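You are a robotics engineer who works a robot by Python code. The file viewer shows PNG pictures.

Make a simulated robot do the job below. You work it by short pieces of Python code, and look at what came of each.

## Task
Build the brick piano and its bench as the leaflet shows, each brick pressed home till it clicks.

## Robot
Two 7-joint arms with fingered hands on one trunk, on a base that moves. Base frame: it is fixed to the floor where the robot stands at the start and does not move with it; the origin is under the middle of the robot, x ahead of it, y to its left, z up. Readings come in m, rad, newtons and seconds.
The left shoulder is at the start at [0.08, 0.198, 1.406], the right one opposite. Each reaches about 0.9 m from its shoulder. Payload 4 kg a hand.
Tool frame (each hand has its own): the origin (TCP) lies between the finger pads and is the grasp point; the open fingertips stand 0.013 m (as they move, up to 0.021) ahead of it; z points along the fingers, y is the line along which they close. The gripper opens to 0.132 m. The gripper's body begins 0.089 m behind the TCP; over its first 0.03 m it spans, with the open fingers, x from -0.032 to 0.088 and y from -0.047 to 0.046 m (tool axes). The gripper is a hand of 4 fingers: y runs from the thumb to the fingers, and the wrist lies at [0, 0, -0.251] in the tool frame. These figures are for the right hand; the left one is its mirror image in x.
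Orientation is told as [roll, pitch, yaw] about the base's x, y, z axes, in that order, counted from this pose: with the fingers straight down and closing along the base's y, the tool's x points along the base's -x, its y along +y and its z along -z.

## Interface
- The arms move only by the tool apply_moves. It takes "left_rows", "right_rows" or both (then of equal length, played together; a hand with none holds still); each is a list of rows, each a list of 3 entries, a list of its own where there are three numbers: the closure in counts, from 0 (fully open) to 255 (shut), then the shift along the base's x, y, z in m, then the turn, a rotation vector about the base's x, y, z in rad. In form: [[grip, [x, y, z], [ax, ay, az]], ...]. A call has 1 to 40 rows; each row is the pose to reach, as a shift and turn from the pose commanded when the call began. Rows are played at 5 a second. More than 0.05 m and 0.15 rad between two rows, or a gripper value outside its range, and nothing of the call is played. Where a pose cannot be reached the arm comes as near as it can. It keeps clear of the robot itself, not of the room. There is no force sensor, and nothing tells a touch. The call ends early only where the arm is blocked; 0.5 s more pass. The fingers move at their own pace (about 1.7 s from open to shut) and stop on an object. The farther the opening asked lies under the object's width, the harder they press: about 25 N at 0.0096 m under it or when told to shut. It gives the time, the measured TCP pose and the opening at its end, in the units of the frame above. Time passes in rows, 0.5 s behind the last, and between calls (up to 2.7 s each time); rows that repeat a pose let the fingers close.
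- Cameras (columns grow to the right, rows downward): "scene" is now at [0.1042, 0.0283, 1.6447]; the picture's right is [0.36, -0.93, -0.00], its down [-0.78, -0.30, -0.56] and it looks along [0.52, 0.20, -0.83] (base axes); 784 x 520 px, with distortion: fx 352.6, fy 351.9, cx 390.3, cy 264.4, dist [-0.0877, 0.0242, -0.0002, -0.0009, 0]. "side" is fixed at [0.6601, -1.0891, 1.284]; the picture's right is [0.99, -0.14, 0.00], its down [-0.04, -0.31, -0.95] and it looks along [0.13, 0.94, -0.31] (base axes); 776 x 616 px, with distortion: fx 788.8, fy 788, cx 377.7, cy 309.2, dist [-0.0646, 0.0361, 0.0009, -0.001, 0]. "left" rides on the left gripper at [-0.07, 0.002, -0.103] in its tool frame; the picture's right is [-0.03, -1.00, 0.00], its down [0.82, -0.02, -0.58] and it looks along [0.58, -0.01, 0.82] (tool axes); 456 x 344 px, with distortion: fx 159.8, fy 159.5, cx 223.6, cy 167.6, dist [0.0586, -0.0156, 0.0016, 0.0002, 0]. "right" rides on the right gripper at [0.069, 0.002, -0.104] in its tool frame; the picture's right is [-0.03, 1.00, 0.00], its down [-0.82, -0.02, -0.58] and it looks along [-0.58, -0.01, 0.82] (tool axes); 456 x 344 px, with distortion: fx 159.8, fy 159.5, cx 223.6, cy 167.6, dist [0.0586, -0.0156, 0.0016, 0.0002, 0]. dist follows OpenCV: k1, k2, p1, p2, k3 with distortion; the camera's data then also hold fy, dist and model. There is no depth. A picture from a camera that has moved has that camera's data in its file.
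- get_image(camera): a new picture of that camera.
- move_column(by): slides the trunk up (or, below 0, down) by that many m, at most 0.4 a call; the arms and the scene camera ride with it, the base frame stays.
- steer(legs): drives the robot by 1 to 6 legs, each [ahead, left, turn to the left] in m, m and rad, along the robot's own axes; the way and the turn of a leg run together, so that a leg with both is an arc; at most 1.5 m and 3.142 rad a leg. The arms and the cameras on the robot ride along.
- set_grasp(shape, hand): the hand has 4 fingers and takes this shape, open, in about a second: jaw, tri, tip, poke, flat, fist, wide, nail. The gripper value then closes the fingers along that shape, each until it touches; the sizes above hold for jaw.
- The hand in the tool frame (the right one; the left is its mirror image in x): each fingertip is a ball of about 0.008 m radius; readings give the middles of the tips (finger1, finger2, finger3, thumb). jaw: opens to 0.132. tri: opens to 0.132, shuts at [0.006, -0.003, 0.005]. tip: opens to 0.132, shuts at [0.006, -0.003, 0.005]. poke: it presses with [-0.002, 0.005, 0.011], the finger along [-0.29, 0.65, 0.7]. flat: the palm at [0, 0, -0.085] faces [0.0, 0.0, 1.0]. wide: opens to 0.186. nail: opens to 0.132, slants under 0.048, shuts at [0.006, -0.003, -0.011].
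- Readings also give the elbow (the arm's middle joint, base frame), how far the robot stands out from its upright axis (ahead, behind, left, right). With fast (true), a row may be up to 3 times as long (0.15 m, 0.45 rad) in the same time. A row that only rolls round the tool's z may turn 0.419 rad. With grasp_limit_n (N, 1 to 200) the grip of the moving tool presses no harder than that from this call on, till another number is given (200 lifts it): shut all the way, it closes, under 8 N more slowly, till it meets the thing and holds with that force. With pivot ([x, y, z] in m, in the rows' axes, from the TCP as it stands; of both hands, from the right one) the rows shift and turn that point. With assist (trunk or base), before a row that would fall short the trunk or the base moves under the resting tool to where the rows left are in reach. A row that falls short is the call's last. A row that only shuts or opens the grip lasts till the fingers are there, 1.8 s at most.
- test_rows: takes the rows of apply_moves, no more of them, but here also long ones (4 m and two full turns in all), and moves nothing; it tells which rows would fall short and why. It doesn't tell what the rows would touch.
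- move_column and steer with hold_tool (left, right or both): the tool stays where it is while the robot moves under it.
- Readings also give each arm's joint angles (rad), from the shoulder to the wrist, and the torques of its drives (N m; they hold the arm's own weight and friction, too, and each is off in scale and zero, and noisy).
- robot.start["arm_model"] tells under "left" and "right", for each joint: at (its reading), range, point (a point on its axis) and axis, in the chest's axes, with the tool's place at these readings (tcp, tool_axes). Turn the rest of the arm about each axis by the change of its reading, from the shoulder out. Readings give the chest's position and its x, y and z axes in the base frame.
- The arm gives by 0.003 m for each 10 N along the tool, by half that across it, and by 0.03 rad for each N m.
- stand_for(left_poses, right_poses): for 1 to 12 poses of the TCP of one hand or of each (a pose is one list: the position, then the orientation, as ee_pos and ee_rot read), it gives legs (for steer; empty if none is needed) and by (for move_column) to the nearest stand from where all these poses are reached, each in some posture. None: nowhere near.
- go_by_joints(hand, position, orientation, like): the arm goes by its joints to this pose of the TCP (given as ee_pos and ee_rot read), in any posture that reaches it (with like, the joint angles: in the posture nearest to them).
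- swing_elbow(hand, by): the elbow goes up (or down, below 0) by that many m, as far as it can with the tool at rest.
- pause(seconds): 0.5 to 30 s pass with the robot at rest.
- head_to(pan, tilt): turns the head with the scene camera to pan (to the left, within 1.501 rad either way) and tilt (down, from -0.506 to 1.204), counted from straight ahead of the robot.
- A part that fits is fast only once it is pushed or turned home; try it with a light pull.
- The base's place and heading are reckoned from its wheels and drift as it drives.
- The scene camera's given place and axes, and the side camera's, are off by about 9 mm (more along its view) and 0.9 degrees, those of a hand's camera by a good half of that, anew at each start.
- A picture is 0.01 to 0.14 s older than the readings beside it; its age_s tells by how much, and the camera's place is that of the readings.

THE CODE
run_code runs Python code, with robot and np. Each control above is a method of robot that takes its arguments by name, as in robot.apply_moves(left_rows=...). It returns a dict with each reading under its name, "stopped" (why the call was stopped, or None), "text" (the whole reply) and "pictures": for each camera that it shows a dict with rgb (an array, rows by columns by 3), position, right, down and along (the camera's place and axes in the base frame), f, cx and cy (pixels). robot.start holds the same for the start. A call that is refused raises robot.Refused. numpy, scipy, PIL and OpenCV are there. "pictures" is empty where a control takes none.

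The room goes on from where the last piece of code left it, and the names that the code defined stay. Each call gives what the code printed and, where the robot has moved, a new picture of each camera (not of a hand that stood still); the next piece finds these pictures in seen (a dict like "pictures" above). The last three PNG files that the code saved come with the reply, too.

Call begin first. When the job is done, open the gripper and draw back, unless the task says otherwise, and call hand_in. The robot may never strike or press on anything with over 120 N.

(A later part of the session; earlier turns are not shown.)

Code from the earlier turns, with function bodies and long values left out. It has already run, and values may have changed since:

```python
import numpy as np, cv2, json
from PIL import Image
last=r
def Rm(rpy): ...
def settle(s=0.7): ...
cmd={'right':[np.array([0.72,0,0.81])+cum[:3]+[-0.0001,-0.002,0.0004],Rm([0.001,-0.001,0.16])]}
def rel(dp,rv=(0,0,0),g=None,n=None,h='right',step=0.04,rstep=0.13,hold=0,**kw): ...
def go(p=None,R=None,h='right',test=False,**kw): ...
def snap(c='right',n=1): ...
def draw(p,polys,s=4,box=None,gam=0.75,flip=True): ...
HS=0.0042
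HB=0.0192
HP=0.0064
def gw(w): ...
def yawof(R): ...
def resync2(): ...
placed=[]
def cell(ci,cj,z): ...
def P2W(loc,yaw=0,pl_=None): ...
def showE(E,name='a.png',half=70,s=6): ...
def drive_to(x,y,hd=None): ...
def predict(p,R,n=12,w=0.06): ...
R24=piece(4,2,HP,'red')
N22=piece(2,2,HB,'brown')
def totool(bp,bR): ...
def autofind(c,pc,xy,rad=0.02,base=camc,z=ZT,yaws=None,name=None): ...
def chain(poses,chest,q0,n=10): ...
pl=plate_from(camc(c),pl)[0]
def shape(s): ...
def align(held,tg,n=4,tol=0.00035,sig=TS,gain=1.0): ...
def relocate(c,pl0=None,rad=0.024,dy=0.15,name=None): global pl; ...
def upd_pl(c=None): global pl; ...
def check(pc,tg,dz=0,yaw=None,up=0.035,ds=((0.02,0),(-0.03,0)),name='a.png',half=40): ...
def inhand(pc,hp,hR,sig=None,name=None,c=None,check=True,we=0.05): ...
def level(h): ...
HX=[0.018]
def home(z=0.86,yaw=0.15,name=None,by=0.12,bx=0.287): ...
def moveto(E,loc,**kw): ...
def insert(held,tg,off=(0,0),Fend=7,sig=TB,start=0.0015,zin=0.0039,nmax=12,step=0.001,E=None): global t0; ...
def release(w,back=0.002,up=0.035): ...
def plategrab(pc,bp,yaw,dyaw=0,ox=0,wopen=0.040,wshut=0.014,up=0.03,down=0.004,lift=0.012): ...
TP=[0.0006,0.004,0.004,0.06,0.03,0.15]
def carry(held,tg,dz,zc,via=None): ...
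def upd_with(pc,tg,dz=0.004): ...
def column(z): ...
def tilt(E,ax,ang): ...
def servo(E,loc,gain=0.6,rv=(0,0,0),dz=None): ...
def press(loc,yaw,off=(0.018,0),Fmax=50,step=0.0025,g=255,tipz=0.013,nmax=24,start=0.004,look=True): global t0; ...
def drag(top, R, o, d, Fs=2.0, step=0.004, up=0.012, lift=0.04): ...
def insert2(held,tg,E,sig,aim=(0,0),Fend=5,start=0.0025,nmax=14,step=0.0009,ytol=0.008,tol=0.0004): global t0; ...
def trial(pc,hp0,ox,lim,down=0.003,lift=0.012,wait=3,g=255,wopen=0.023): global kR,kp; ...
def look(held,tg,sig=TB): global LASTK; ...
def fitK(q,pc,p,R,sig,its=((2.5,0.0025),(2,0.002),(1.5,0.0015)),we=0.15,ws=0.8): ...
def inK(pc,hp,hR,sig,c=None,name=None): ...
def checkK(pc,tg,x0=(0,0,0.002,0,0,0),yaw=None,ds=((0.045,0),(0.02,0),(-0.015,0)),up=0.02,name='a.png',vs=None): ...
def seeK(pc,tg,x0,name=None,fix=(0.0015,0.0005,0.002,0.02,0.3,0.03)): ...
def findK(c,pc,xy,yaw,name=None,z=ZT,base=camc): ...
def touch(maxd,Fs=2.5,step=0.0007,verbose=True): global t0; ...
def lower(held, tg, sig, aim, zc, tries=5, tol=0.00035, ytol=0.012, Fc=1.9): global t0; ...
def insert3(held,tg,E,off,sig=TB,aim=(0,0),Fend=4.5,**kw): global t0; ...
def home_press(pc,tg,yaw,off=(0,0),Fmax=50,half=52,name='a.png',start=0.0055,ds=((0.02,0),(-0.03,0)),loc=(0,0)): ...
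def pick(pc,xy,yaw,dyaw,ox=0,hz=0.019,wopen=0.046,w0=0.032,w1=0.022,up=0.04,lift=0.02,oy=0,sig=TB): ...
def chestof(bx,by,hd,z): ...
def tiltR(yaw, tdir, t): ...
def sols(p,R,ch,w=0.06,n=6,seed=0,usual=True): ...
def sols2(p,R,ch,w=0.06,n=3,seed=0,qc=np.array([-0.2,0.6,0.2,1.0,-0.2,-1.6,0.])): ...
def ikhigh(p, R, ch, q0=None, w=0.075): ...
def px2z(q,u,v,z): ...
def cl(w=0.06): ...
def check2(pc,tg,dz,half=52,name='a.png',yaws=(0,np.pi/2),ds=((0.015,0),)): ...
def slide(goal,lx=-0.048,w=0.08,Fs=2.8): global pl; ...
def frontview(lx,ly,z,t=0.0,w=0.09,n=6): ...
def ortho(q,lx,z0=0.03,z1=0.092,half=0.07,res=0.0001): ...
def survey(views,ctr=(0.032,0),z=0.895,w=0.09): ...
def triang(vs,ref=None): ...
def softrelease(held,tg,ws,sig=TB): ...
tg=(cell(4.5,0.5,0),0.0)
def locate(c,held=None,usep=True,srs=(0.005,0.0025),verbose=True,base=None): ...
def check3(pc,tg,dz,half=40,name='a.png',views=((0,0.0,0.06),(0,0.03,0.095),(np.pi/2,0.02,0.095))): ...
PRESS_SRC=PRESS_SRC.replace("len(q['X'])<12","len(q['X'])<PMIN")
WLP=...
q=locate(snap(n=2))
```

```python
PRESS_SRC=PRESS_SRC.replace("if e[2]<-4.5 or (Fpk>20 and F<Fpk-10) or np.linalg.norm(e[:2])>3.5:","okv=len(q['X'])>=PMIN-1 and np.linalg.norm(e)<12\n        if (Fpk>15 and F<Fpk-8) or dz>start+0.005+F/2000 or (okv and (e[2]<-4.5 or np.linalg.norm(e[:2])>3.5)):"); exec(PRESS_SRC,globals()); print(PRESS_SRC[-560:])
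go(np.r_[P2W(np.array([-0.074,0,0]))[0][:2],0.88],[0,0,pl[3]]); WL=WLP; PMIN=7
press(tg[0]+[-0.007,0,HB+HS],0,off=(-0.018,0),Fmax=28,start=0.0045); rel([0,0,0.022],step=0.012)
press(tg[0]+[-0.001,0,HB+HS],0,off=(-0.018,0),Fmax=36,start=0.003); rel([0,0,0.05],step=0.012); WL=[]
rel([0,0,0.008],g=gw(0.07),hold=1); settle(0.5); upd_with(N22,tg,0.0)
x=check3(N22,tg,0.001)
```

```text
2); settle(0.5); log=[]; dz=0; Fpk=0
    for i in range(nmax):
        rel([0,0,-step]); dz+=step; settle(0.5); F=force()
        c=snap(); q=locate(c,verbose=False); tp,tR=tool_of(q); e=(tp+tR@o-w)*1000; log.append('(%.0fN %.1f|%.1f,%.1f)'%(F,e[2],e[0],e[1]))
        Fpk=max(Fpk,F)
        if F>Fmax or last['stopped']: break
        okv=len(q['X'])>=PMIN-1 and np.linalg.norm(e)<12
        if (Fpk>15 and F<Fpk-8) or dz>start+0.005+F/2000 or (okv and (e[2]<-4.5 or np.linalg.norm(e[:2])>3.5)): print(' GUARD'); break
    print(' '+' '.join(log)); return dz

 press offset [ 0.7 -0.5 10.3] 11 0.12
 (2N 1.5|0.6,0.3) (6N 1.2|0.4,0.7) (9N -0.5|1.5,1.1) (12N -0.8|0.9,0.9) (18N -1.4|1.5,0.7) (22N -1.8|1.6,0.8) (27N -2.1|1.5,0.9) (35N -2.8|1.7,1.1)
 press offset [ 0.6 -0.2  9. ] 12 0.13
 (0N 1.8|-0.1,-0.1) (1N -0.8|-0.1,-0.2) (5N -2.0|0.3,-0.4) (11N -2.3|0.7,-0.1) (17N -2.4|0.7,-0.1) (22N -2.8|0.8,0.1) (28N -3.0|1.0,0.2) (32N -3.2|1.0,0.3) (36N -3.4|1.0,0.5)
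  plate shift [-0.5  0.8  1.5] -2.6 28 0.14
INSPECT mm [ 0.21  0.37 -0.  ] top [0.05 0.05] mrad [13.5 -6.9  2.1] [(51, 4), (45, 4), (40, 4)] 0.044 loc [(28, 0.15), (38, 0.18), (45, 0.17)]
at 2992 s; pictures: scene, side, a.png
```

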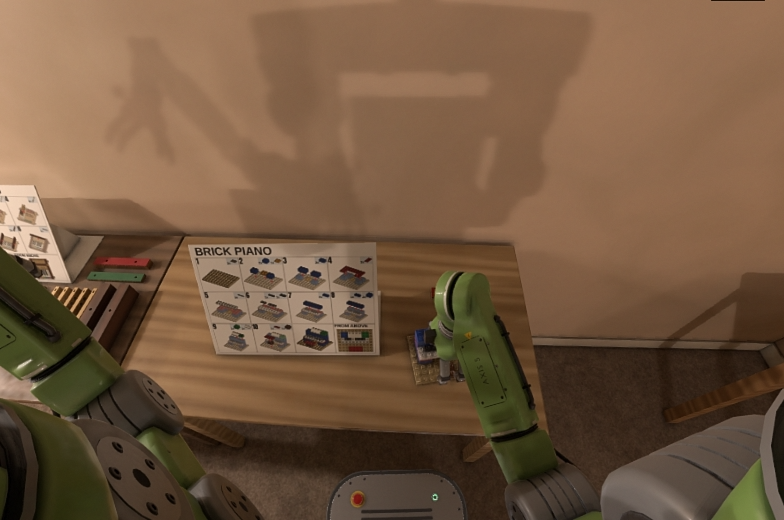

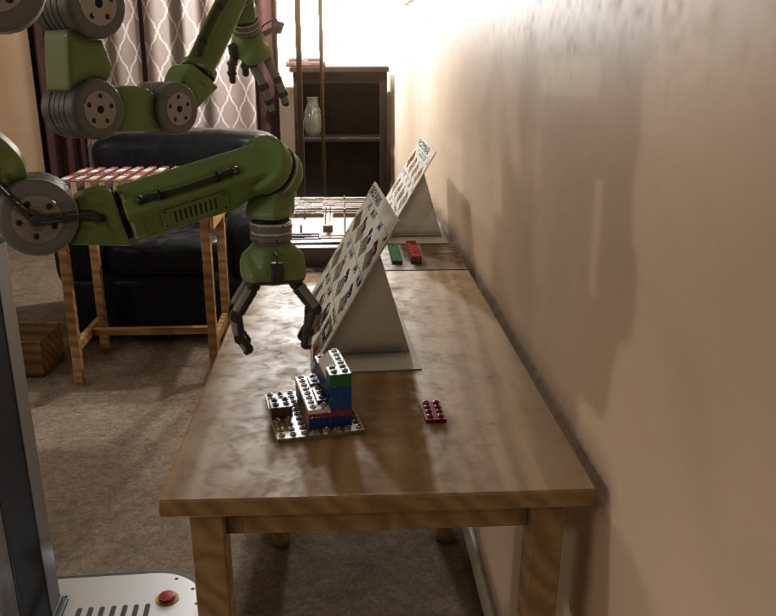

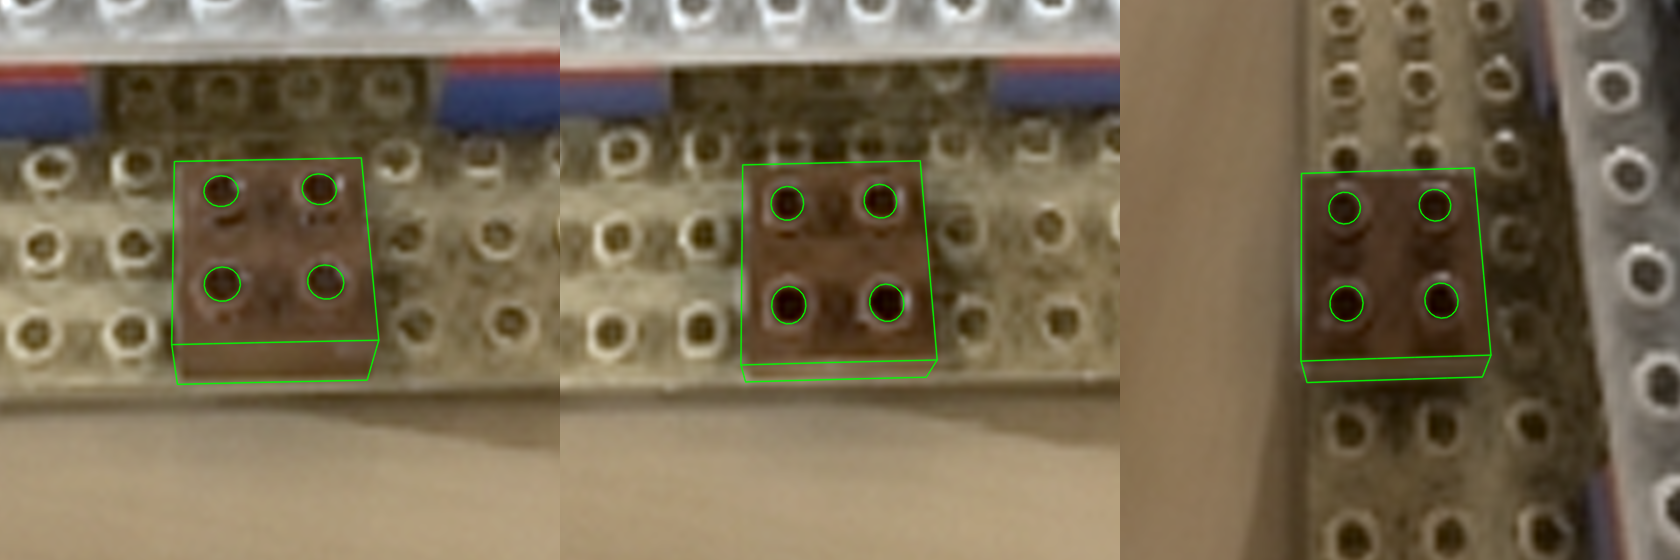

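```python
go(np.r_[cmd['right'][0][:2],0.90]); drive_to(0.355,0.125,0)
r=go([0.76,0.0,0.90],[0,0,0.14]); assert not r['stopped']; resync2(); relocate(snap(n=2),rad=0.012,dy=0.06); print(pl)
r=go([0.895,-0.015,0.90],[0,0,1.67]); go([0.895,-0.015,0.83],step=0.02); shape('nail'); settle(0.5); resync2(); cl()
rp,rR=autofind(snap(n=2),R24,(0.897,-0.017),0.02,yaws=np.arange(1.4,1.95,0.02),name='b.png')
held=plategrab(R24,rp,yawof(rR))
```

```text
base [0.3515, 0.1188, -0.001] R [0.7435, 0.0116, 0.8999] L [0.7121, 0.7322, 1.2132]
resync [-0.1  1.   0.5] [-3.4  2.6  0. ]
  relocate score 0.291 [0.7132 0.002  0.7708 0.1302]
  plate shift [0.6 0.5 0. ] -0.4 51 0.14
[0.7138 0.0025 0.7708 0.1299]
resync [-0.3  0.8 -0.7] [5.8 2.6 2. ]
  clear [0.123 0.126] q [-0.13  0.1   0.64  0.89  2.49  1.99 -0.63] chest [0.3581, 0.1214, 1.3698] elbow [0.5907, -0.0562, 1.1003]
  auto score 0.4
  found [ 0.8962 -0.0165  0.76  ] 1.5334 studs 8/8 rms 0.09
resync [-0.5 -0.4  0.4] [-5.1 -1.8 -2.3]
  found [ 0.8962 -0.016   0.76  ] 1.5329 studs 8/8 rms 0.10
  found [ 0.8946 -0.0159  0.76  ] 1.5342 studs 8/8 rms 0.06
  touch [1.1, 0.1, -0.8, -0.5, 2.3, 4.8] z 0.756
  down force 10.5
  inhand [ 0.3   0.49 -3.66] [-0.   0.   1.9] w 0.0402 studs 8/8 rms 0.07 t 3017.0
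  inhand [-0.02 -0.31 -4.24] [ 13.7 -19.2  -8.1] w 0.0272 studs 8/8 rms 0.08 t 3020.4
at 3020 s; pictures: scene, right, left, side, b.png, a.png
```

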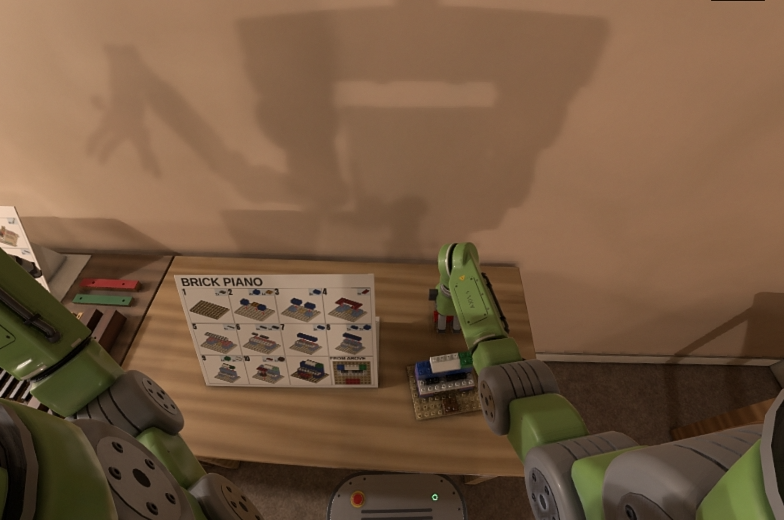

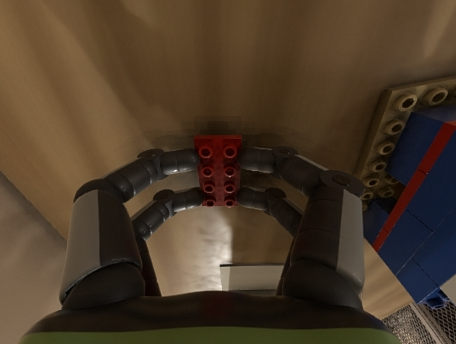

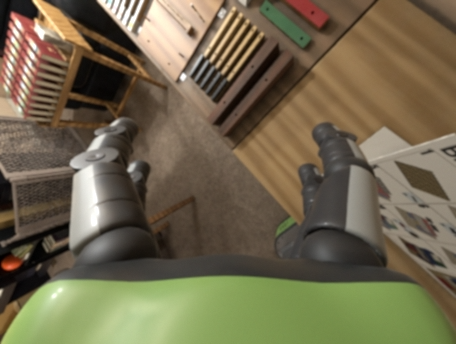

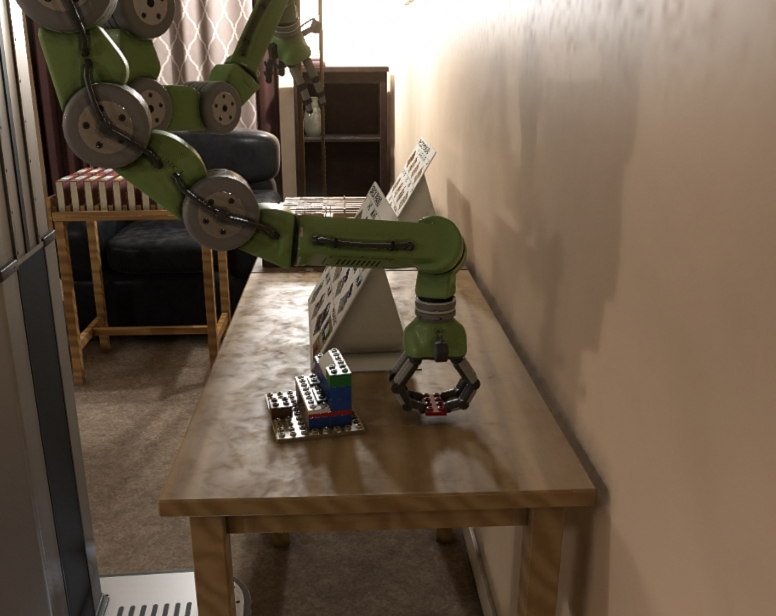

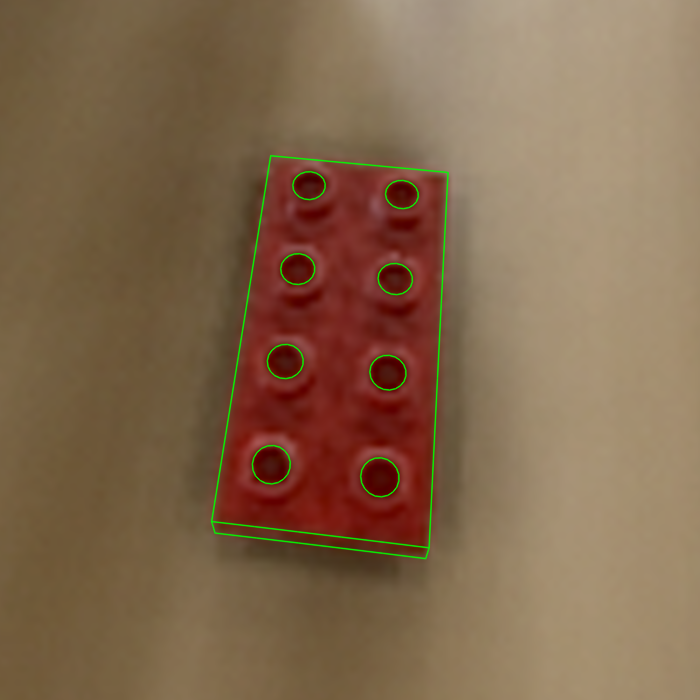

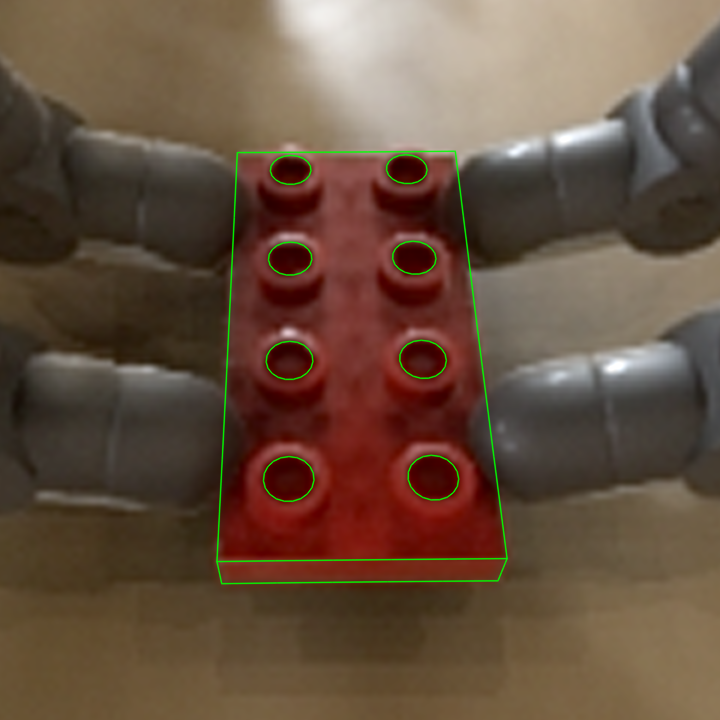

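```python
st=(cell(7.5,5.5,4*HB+HP)+[0.0025,-0.002,HS],0.0)
rel([0,0,0.04],step=0.012); carry(level(held),st,0.012,0.885)
held,E=look(held,st,TP); showE(E,'b.png'); assert np.abs(E['e'][:2]).max()<0.003
servo(E,[0,0,0.003],1.0); held,E=look(held,st,TP)
ok,F=touch(0.005,2.2,step=0.0008); held,E=look(held,st,TP); showE(E,'a.png')
```

```text
e [ 1.3  -0.09 12.01] r [ 25. -16.   4.] hp [ 0.2  0.  -3.5] studs 8/8 rms 0.14 | n 43 0.18 t-c [ 1.6 -0.2  0.7]
  e [ 0.23 -0.43  3.  ] r [ 27. -16.   4.] hp [ 0.2  0.1 -3.5] studs 8/8 rms 0.14 | n 42 0.16 t-c [ 1.9 -0.7  0.7]
  touch [-0.9, 0.0, -0.9, 1.1, 4.7] z 0.8487
  e [ 0.59  0.15 -0.24] r [ 21. -11.   3.] hp [ 0.2  0.  -3.6] studs 8/8 rms 0.13 | n 42 0.17 t-c [ 2.2 -0.   1.4]
at 3031 s; pictures: scene, right, side, b.png, a.png
```

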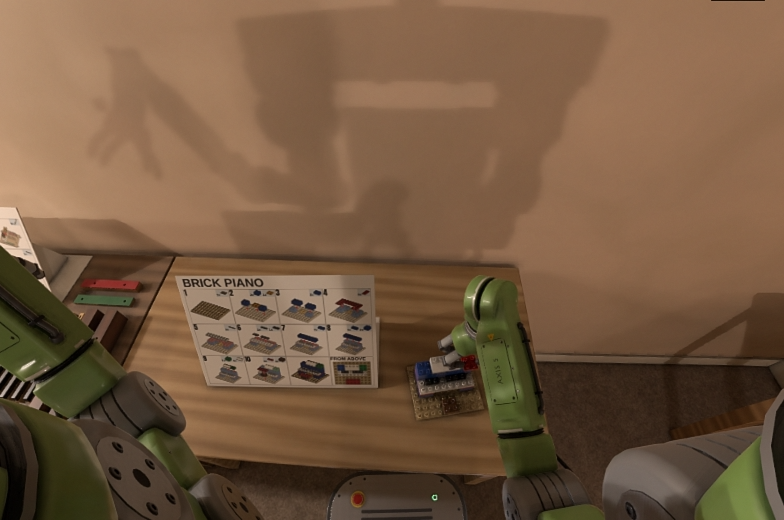

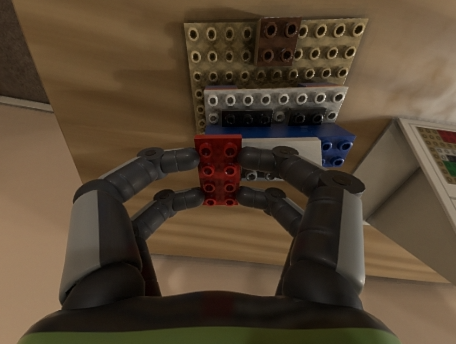

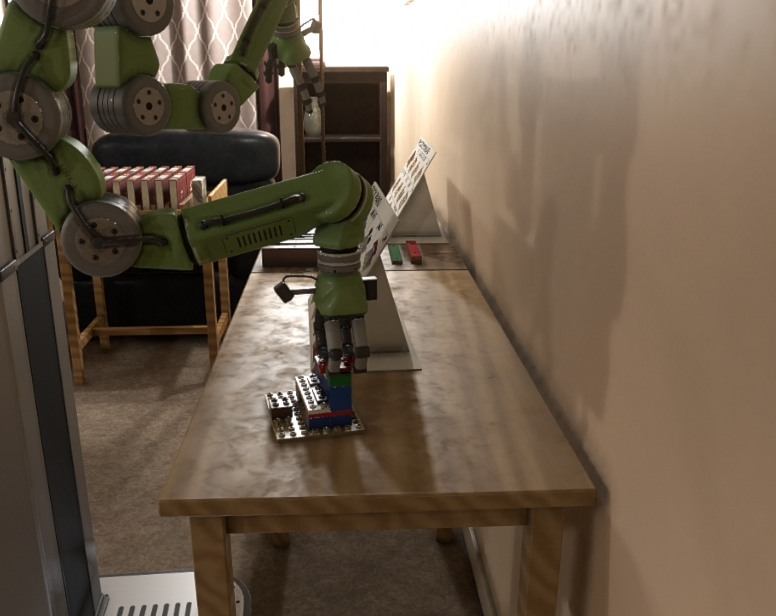

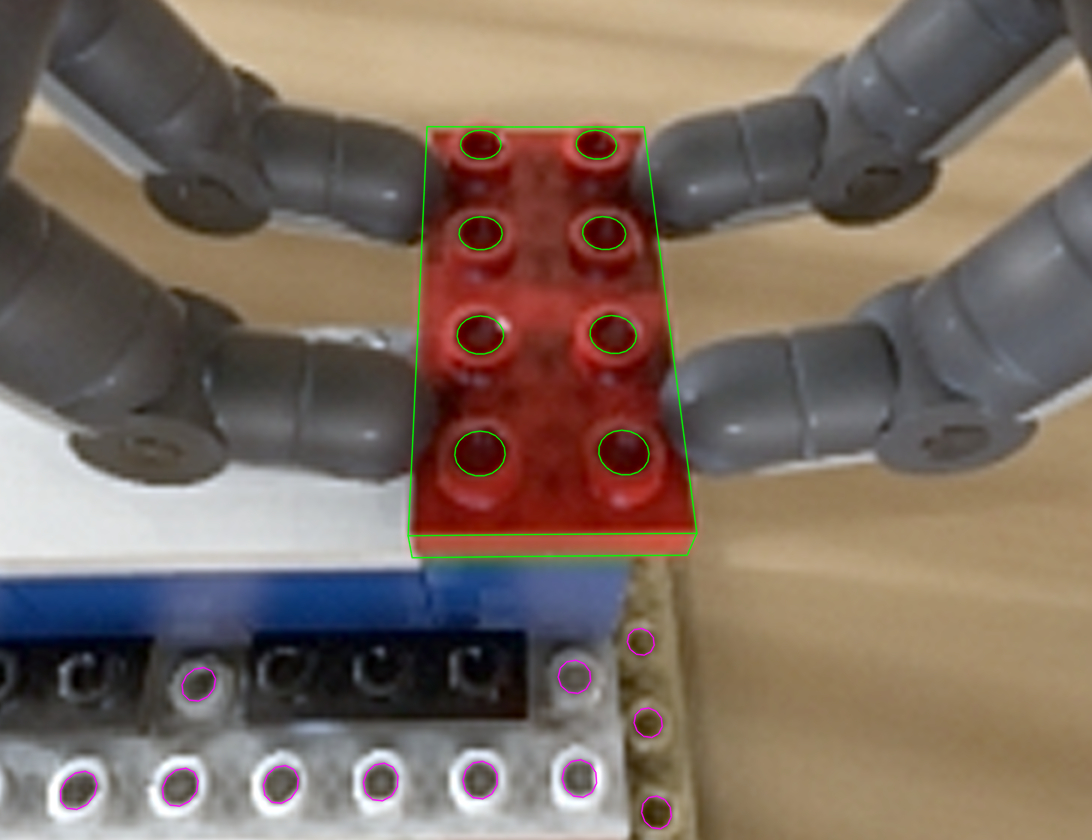

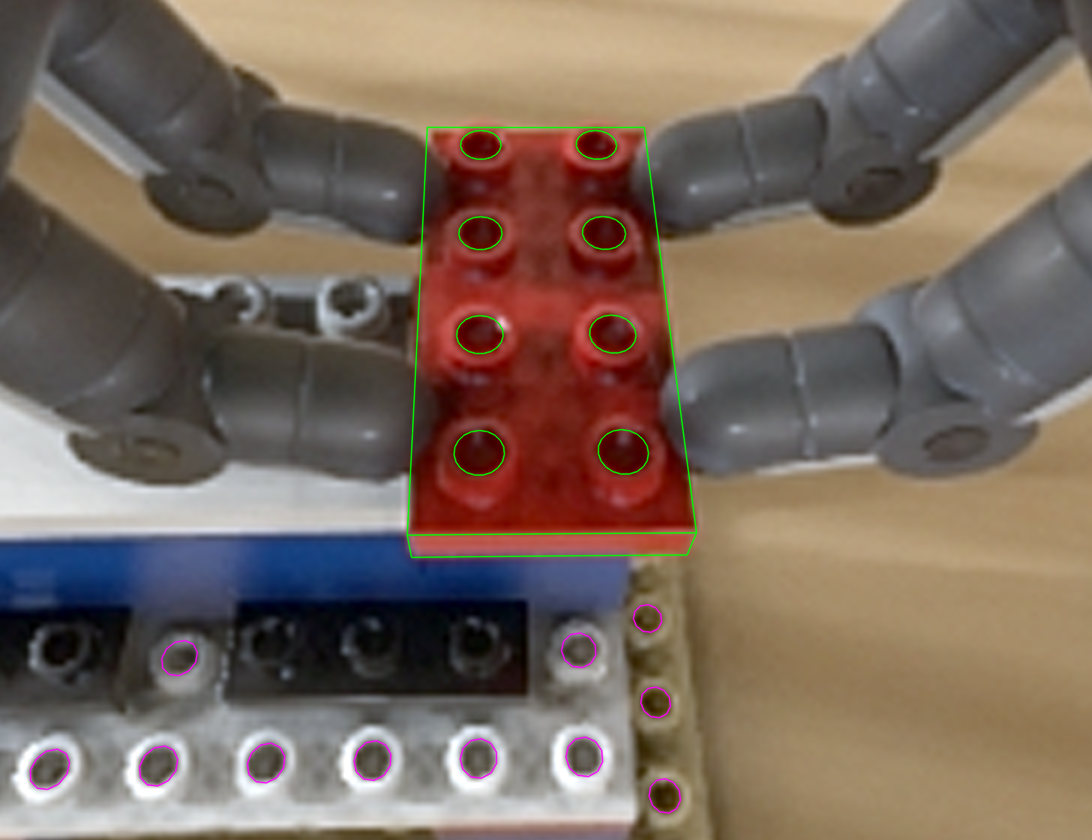

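```python
rel([0,0,0.0007],hold=1)
for w in [0.021,0.026,0.030,0.034,0.040]: rel([0,0,0],g=gw(w),hold=1); settle(0.5)
held,E=look(held,st,TP)
rel([0,0,0.05],step=0.009); shape('jaw'); rel([0,0,0],g=gw(0.076),hold=2); settle(0.5)
upd_with(R24,st,0.0)
x=check3(R24,st,0.0,half=50,views=((0,0.02,0.04),(np.pi/2,0.01,0.04)))
```

```text
e [ 0.1  -0.8  -0.09] r [ 6. -2. 22.] hp [ 0.5 -0.6 -4.2] studs 8/8 rms 0.11 | n 43 0.19 t-c [ 2.  -0.4  0.3]
  plate shift [-1.7  0.  -0.5] -4.5 44 0.16
INSPECT mm [-0.43 -0.53  0.05] top [-0.38 -0.72] mrad [17.8  4.1 21.8] [(124, 8), (121, 8)] 0.026 loc [(39, 0.15), (27, 0.13)]
at 3049 s; pictures: scene, right, side, a.png
```

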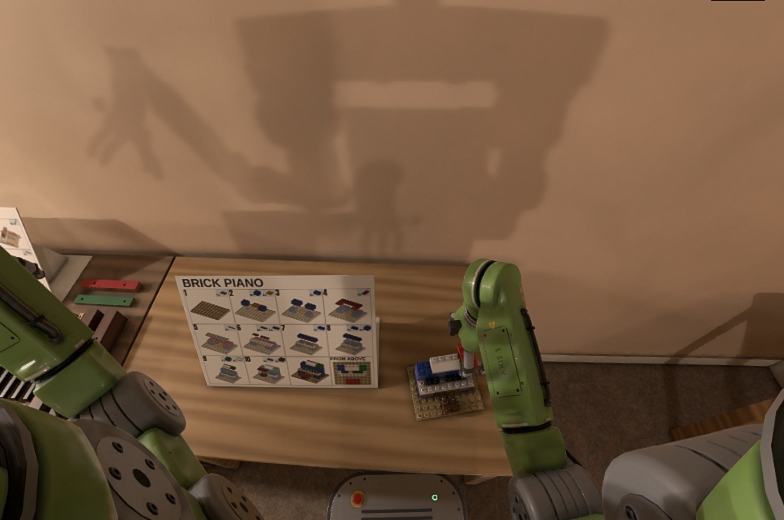

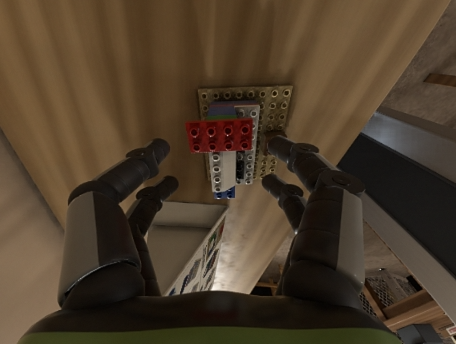

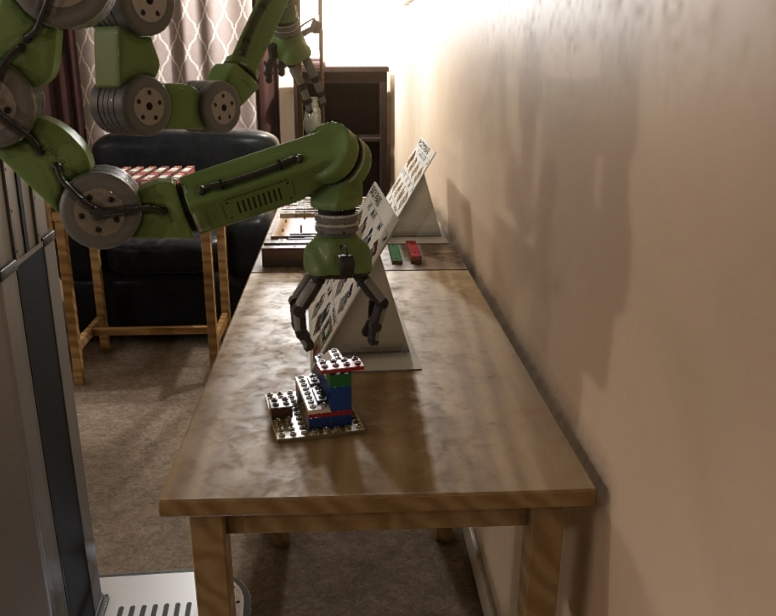

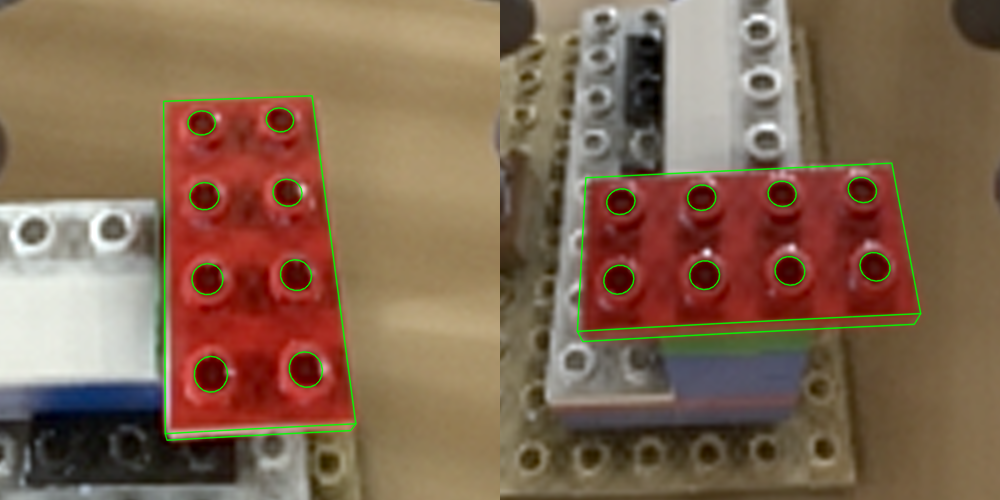

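```python
bp,bR=P2W(st[0]+x[:3],st[1]+x[5]); Rt=Rm([0,0,yawof(bR)+np.pi/2]); o=np.array([-0.018,0,0.0084]); pt=bp-Rt@o
go(np.r_[pt[:2],cmd['right'][0][2]],Rt); go(pt+[0,0,0.012],step=0.01); settle(0.6); print(last['right_fingertips'])
hp,hR=totool(bp,bR); sg=[0.004,0.004,0.002,1e-4,1e-4,0.15]; h0=inhand(R24,hp,hR,sig=sg,we=0.02)
d=cmd['right'][1]@(h0[1]-o); print(d); assert np.abs(d[:2]).max()<0.003
rel([d[0],d[1],-0.012],step=0.006,hold=1); settle(0.6); h0=inhand(R24,o.copy(),hR,sig=sg,we=0.02)
for i in range(2):
    d=cmd['right'][1]@(h0[1]-o)
    if np.linalg.norm(d)>0.0007: rel(d*0.8,hold=1); settle(0.5); h0=inhand(R24,o.copy(),hR,sig=sg,we=0.02)
HX[0]=h0[1][0]
for w in (0.067,0.062,0.058,0.055): rel([0,0,0],g=gw(w),hold=1); settle(0.5)
held=inhand(*level(h0),sig=TP); rel([0,0,0.004],step=0.002); settle(0.6); held=inhand(*level(held),sig=TP); settle(2.0)
held=inhand(*level(held),sig=TP,name='a.png'); print(last['right_fingertips'])
```

```text
[[0.0177, 0.0459, 0.0052], [-0.0171, 0.0464, 0.0051], [-0.0184, -0.0458, 0.0045], [0.0179, -0.046, 0.0065]]
  inhand [-17.81  -0.42  20.17] [    0.     -0.  -1567.9] w 0.0762 studs 8/8 rms 0.07 t 3050.9
[ 0.0004 -0.0001 -0.0118]
  inhand [-18.83   0.     8.05] [    0.     -0.  -1569.9] w 0.0762 studs 8/8 rms 0.08 t 3052.5
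  inhand [-18.05   0.04   8.57] [    0.     -0.  -1569.3] w 0.0762 studs 8/8 rms 0.10 t 3053.5
  inhand [-18.41  -0.49   8.57] [   15.7    -9.8 -1569.1] w 0.0564 studs 8/8 rms 0.07 t 3059.5
  inhand [-18.48  -0.43   9.08] [   11.4   -15.2 -1566.9] w 0.0561 studs 8/8 rms 0.05 t 3061.0
  inhand [-18.49  -0.39   8.52] [   20.    -11.  -1568.3] w 0.0561 studs 8/8 rms 0.06 t 3063.0
[[0.0181, 0.0351, 0.0048], [-0.0172, 0.0373, 0.0049], [-0.0186, -0.0369, 0.0045], [0.018, -0.0343, 0.0055]]
at 3063 s; pictures: scene, right, side, a.png
```

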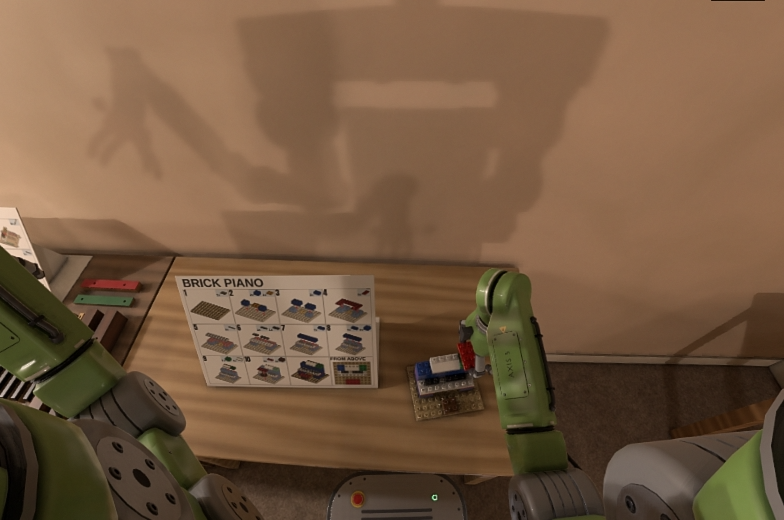

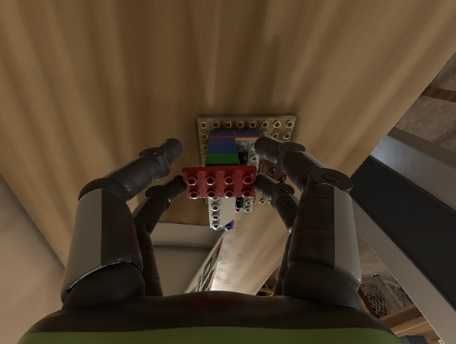

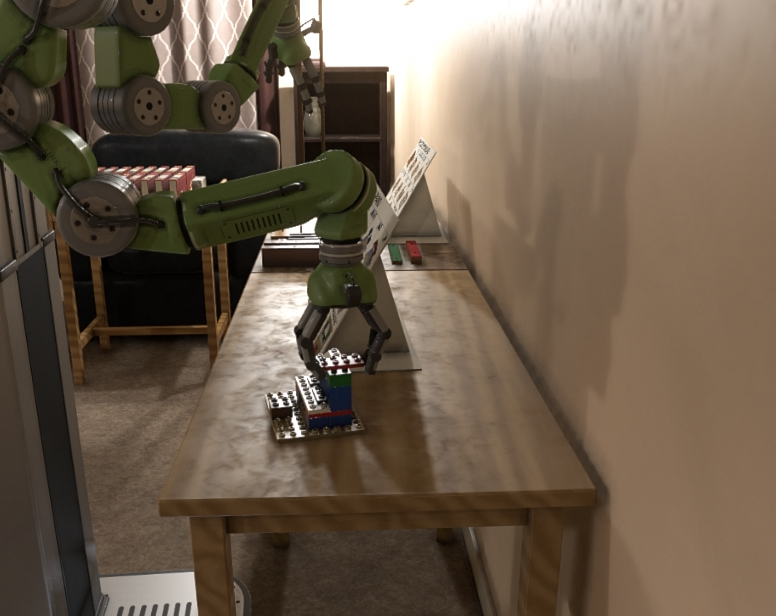

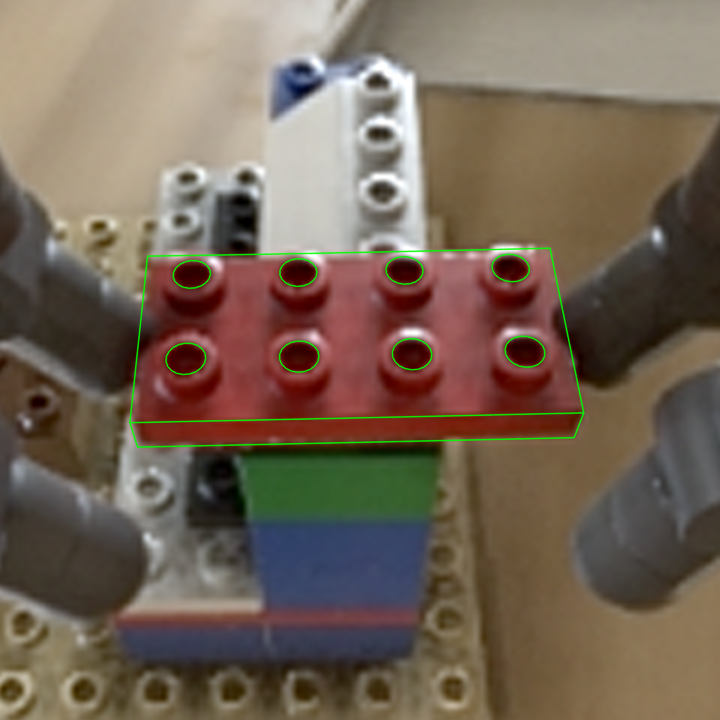

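```python
tg=(cell(4.5,0.5,HB),-np.pi/2)
rel([0,0,0.018],step=0.009); gp,gR=P2W(*tg); Rt=Rm([0,0,pl[3]])
r=go([0.725,-0.01,0.885],Rt,step=0.015); assert not r['stopped']; settle(0.5); held=inhand(*level(held),sig=TP); cl()
upd_pl(); gp,gR=P2W(*tg); pt=gp-Rt@held[1]; print(pt)
predict(pt+[0,0,0.09],Rt); print(go(pt+[0,0,0.09],Rt,test=True)[:200]); print(go(pt,Rt,test=True)[:200])
```

```text
inhand [-18.49  -0.18   8.64] [   17.2   -10.  -1558.5] w 0.0558 studs 8/8 rms 0.07 t 3067.5
  clear [0.115 0.309] q [-0.21 -0.5   0.75  1.65  2.21  2.44  0.72] chest [0.3569, 0.1224, 1.3728] elbow [0.4296, -0.0799, 1.0719]
  plate shift [-0.5  0.2 -0.2] 3.2 42 0.13
[ 0.6457 -0.0056  0.7944]
  predict: ik err 0.0 leaflet 0.117 (end 0.154 ) wall 0.316 q [-0.32 -0.73  0.7   1.91  2.24  2.39  0.86]
every row is in reach
right fingertips at the last pose, as now bent (base frame): [[0.625, 0.026, 0.88], [0.661, 0.033, 0.88], [0.67, -0.041, 0.88], [0.634, -0.043, 0.879]]
every row is in reach
right fingertips at the last pose, as now bent (base frame): [[0.625, 0.026, 0.79], [0.661, 0.033, 0.79], [0.67, -0.041, 0.79], [0.634, -0.043, 0.789]]
at 3067 s; pictures: scene, right, side
```

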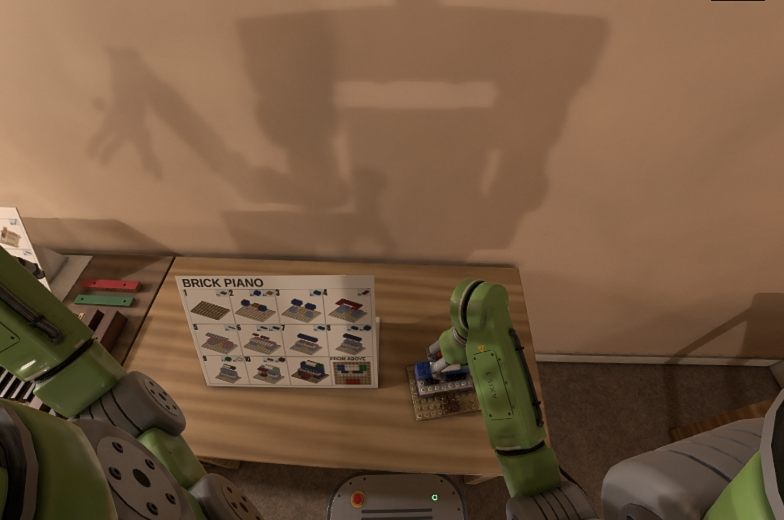

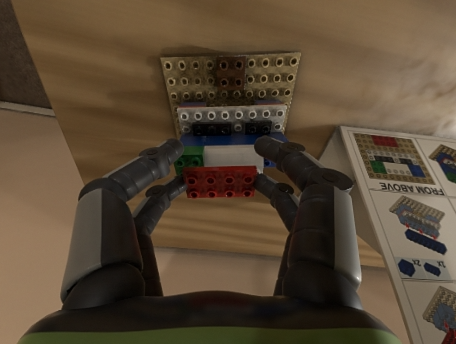

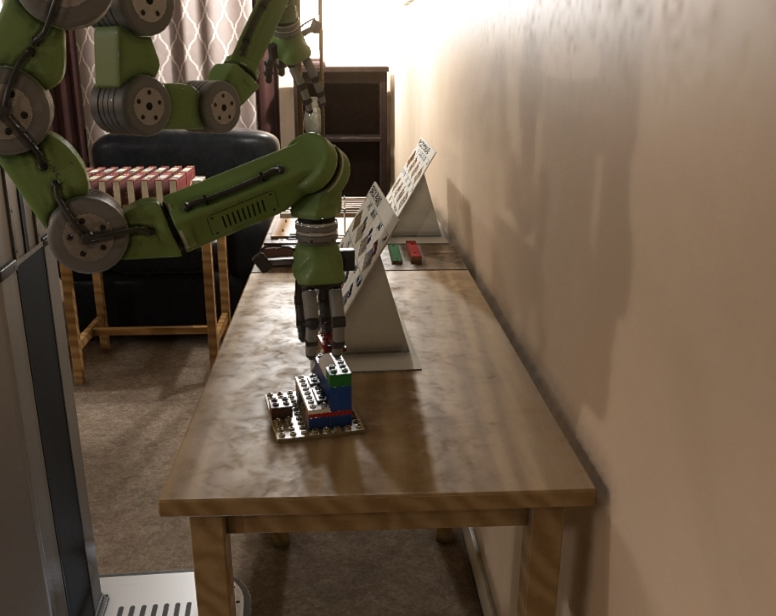

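```python
carry(level(held),tg,0.014,0.885); cl()
WL=[(cell(i,3,HB+2*HP+HS),'white') for i in range(1,9)]; NMIN=7
held,E=look(held,tg,TP); showE(E,'a.png')
q=E['q']; Image.fromarray(draw(q,[(w+0.0028*np.c_[np.cos(np.linspace(0,6.3,12)),np.sin(np.linspace(0,6.3,12)),np.zeros(12)],(255,0,255)) for w in q['X']],3)).save('b.png')
```

```text
clear [0.13  0.388] q [-0.31 -0.62  0.48  1.8   2.46  2.05  1.08] chest [0.3562, 0.1217, 1.3766] elbow [0.3548, -0.1009, 1.0684]
  e [-0.25  0.13 14.77] r [ 9. -2.  3.] hp [-18.3  -0.2   8.6] studs 8/8 rms 0.05 | n 10 0.09 t-c [-0.1  0.1  0.7]
at 3071 s; pictures: scene, right, side, a.png, b.png
```

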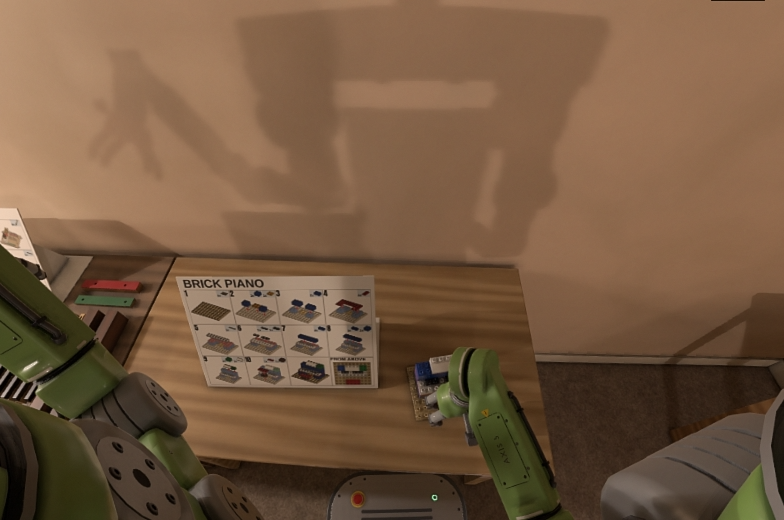

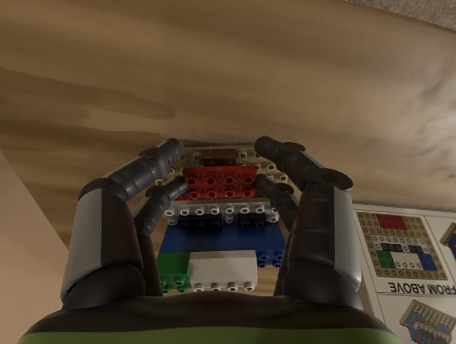

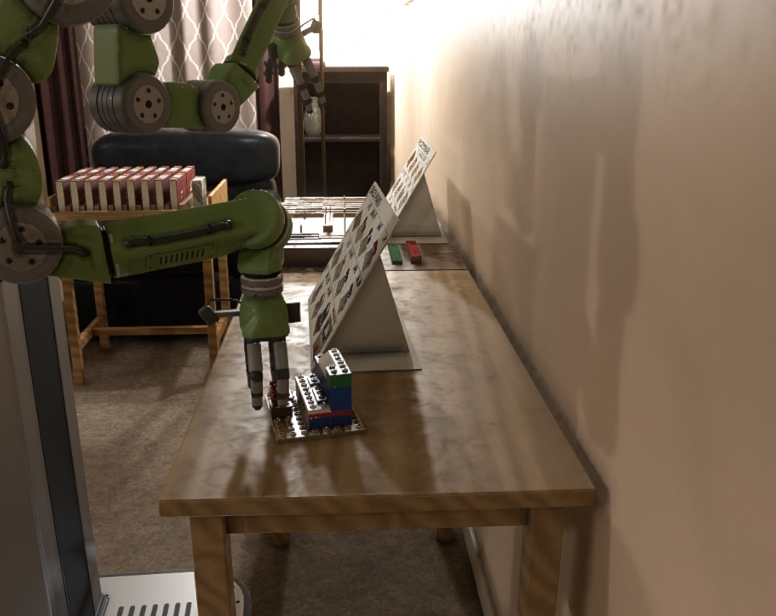

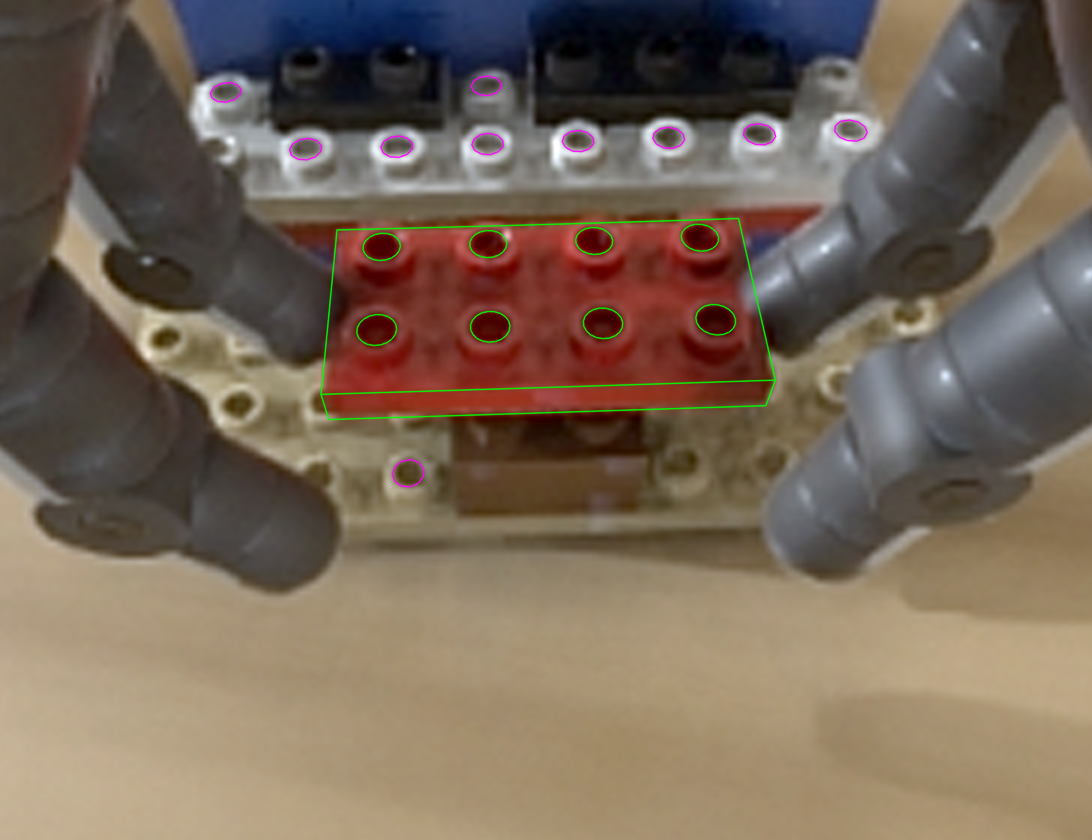

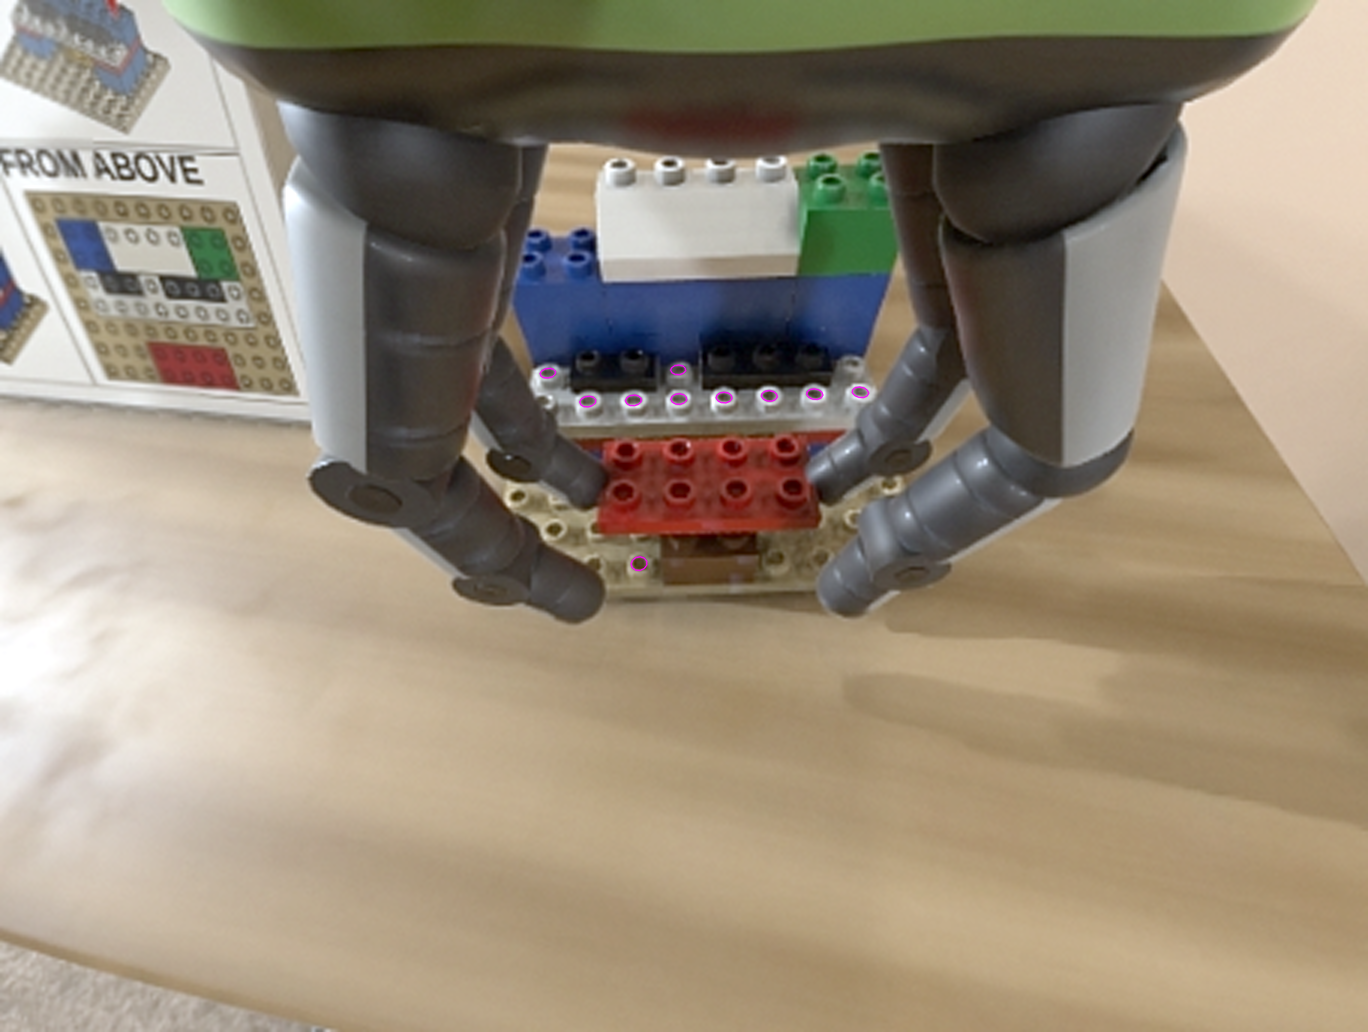

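```python
WL=[(cell(i,3,HB+2*HP+HS),'white') for i in range(2,9)]+[(cell(i,j,HS),'tan') for i,j in ((3,0),(6,0),(7,0),(1,1),(0,2),(9,2))]
held,E=look(held,tg,TP)
held,E=insert2(held,tg,E,TP,Fend=2.6,start=0.002); showE(E,'b.png')
assert np.abs(E['e'][:2]).max()<0.0009 and E['e'][2]<0.0043
held,E=softrelease(held,tg,[0.059,0.063,0.067,0.074],TP); showE(E,'a.png')
```

```text
e [-0.2   0.1  14.76] r [10. -1.  4.] hp [-18.3  -0.2   8.6] studs 8/8 rms 0.04 | n 14 0.12 t-c [-0.  -0.   0.7]
  e [0.56 0.26 5.79] r [11. -3.  4.] hp [-18.3  -0.1   8.6] studs 8/8 rms 0.05 | n 13 0.14 t-c [0.5 0.3 0.3]
  e [-0.1  -0.26  5.96] r [11.  6. -5.] hp [-18.3  -0.2   8.6] studs 8/8 rms 0.05 | n 11 0.12 t-c [0.3 0.  0.3]
   F  0.0  e [-0.3   0.13  4.93] r [ 9.  0. -4.] hp [-18.5  -0.1   8.8] studs 8/8 rms 0.05 | n 12 0.09 t-c [-0.3  0.2  0.3]
   F  0.4  e [-0.   -0.18  3.92] r [7. 3. 9.] hp [-18.2  -0.1   8.5] studs 8/8 rms 0.06 | n 12 0.15 t-c [ 0.2 -0.1 -0.1]
   F -0.1  e [ 0.32 -0.12  3.63] r [ 6. -1.  8.] hp [-18.4  -0.1   8.7] studs 8/8 rms 0.07 | n 11 0.13 t-c [ 0.4 -0.2  0.7]
   F  4.5  e [ 0.08 -0.15  3.73] r [6. 3. 4.] hp [-18.4  -0.    8.2] studs 8/8 rms 0.06 | n 11 0.14 t-c [ 0.3 -0.4  1.2]
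   w 0.059 F  4.3  e [ 0.5  -0.07  3.41] r [ 7. -0.  2.] hp [-18.4  -0.    8.2] studs 8/8 rms 0.05 | n 11 0.14 t-c [ 0.7 -0.2  0.8]
   w 0.063 F  3.7  e [0.4  0.   3.37] r [ 6.  0. -1.] hp [-18.3  -0.2   7.9] studs 8/8 rms 0.05 | n 12 0.15 t-c [ 0.7 -0.   0.5]
   w 0.067 F  3.4  e [ 0.18 -0.03  3.54] r [ 4. -0. -2.] hp [-18.3  -0.3   7.9] studs 8/8 rms 0.06 | n 11 0.1 t-c [0.4 0.1 0.7]
   w 0.074 F  0.1  e [ 0.32 -0.04  3.38] r [-2.  2.  5.] hp [-18.3  -0.    7.3] studs 8/8 rms 0.05 | n 14 0.13 t-c [ 0.6 -0.2 -0. ]
at 3085 s; pictures: scene, right, side, b.png, a.png
```

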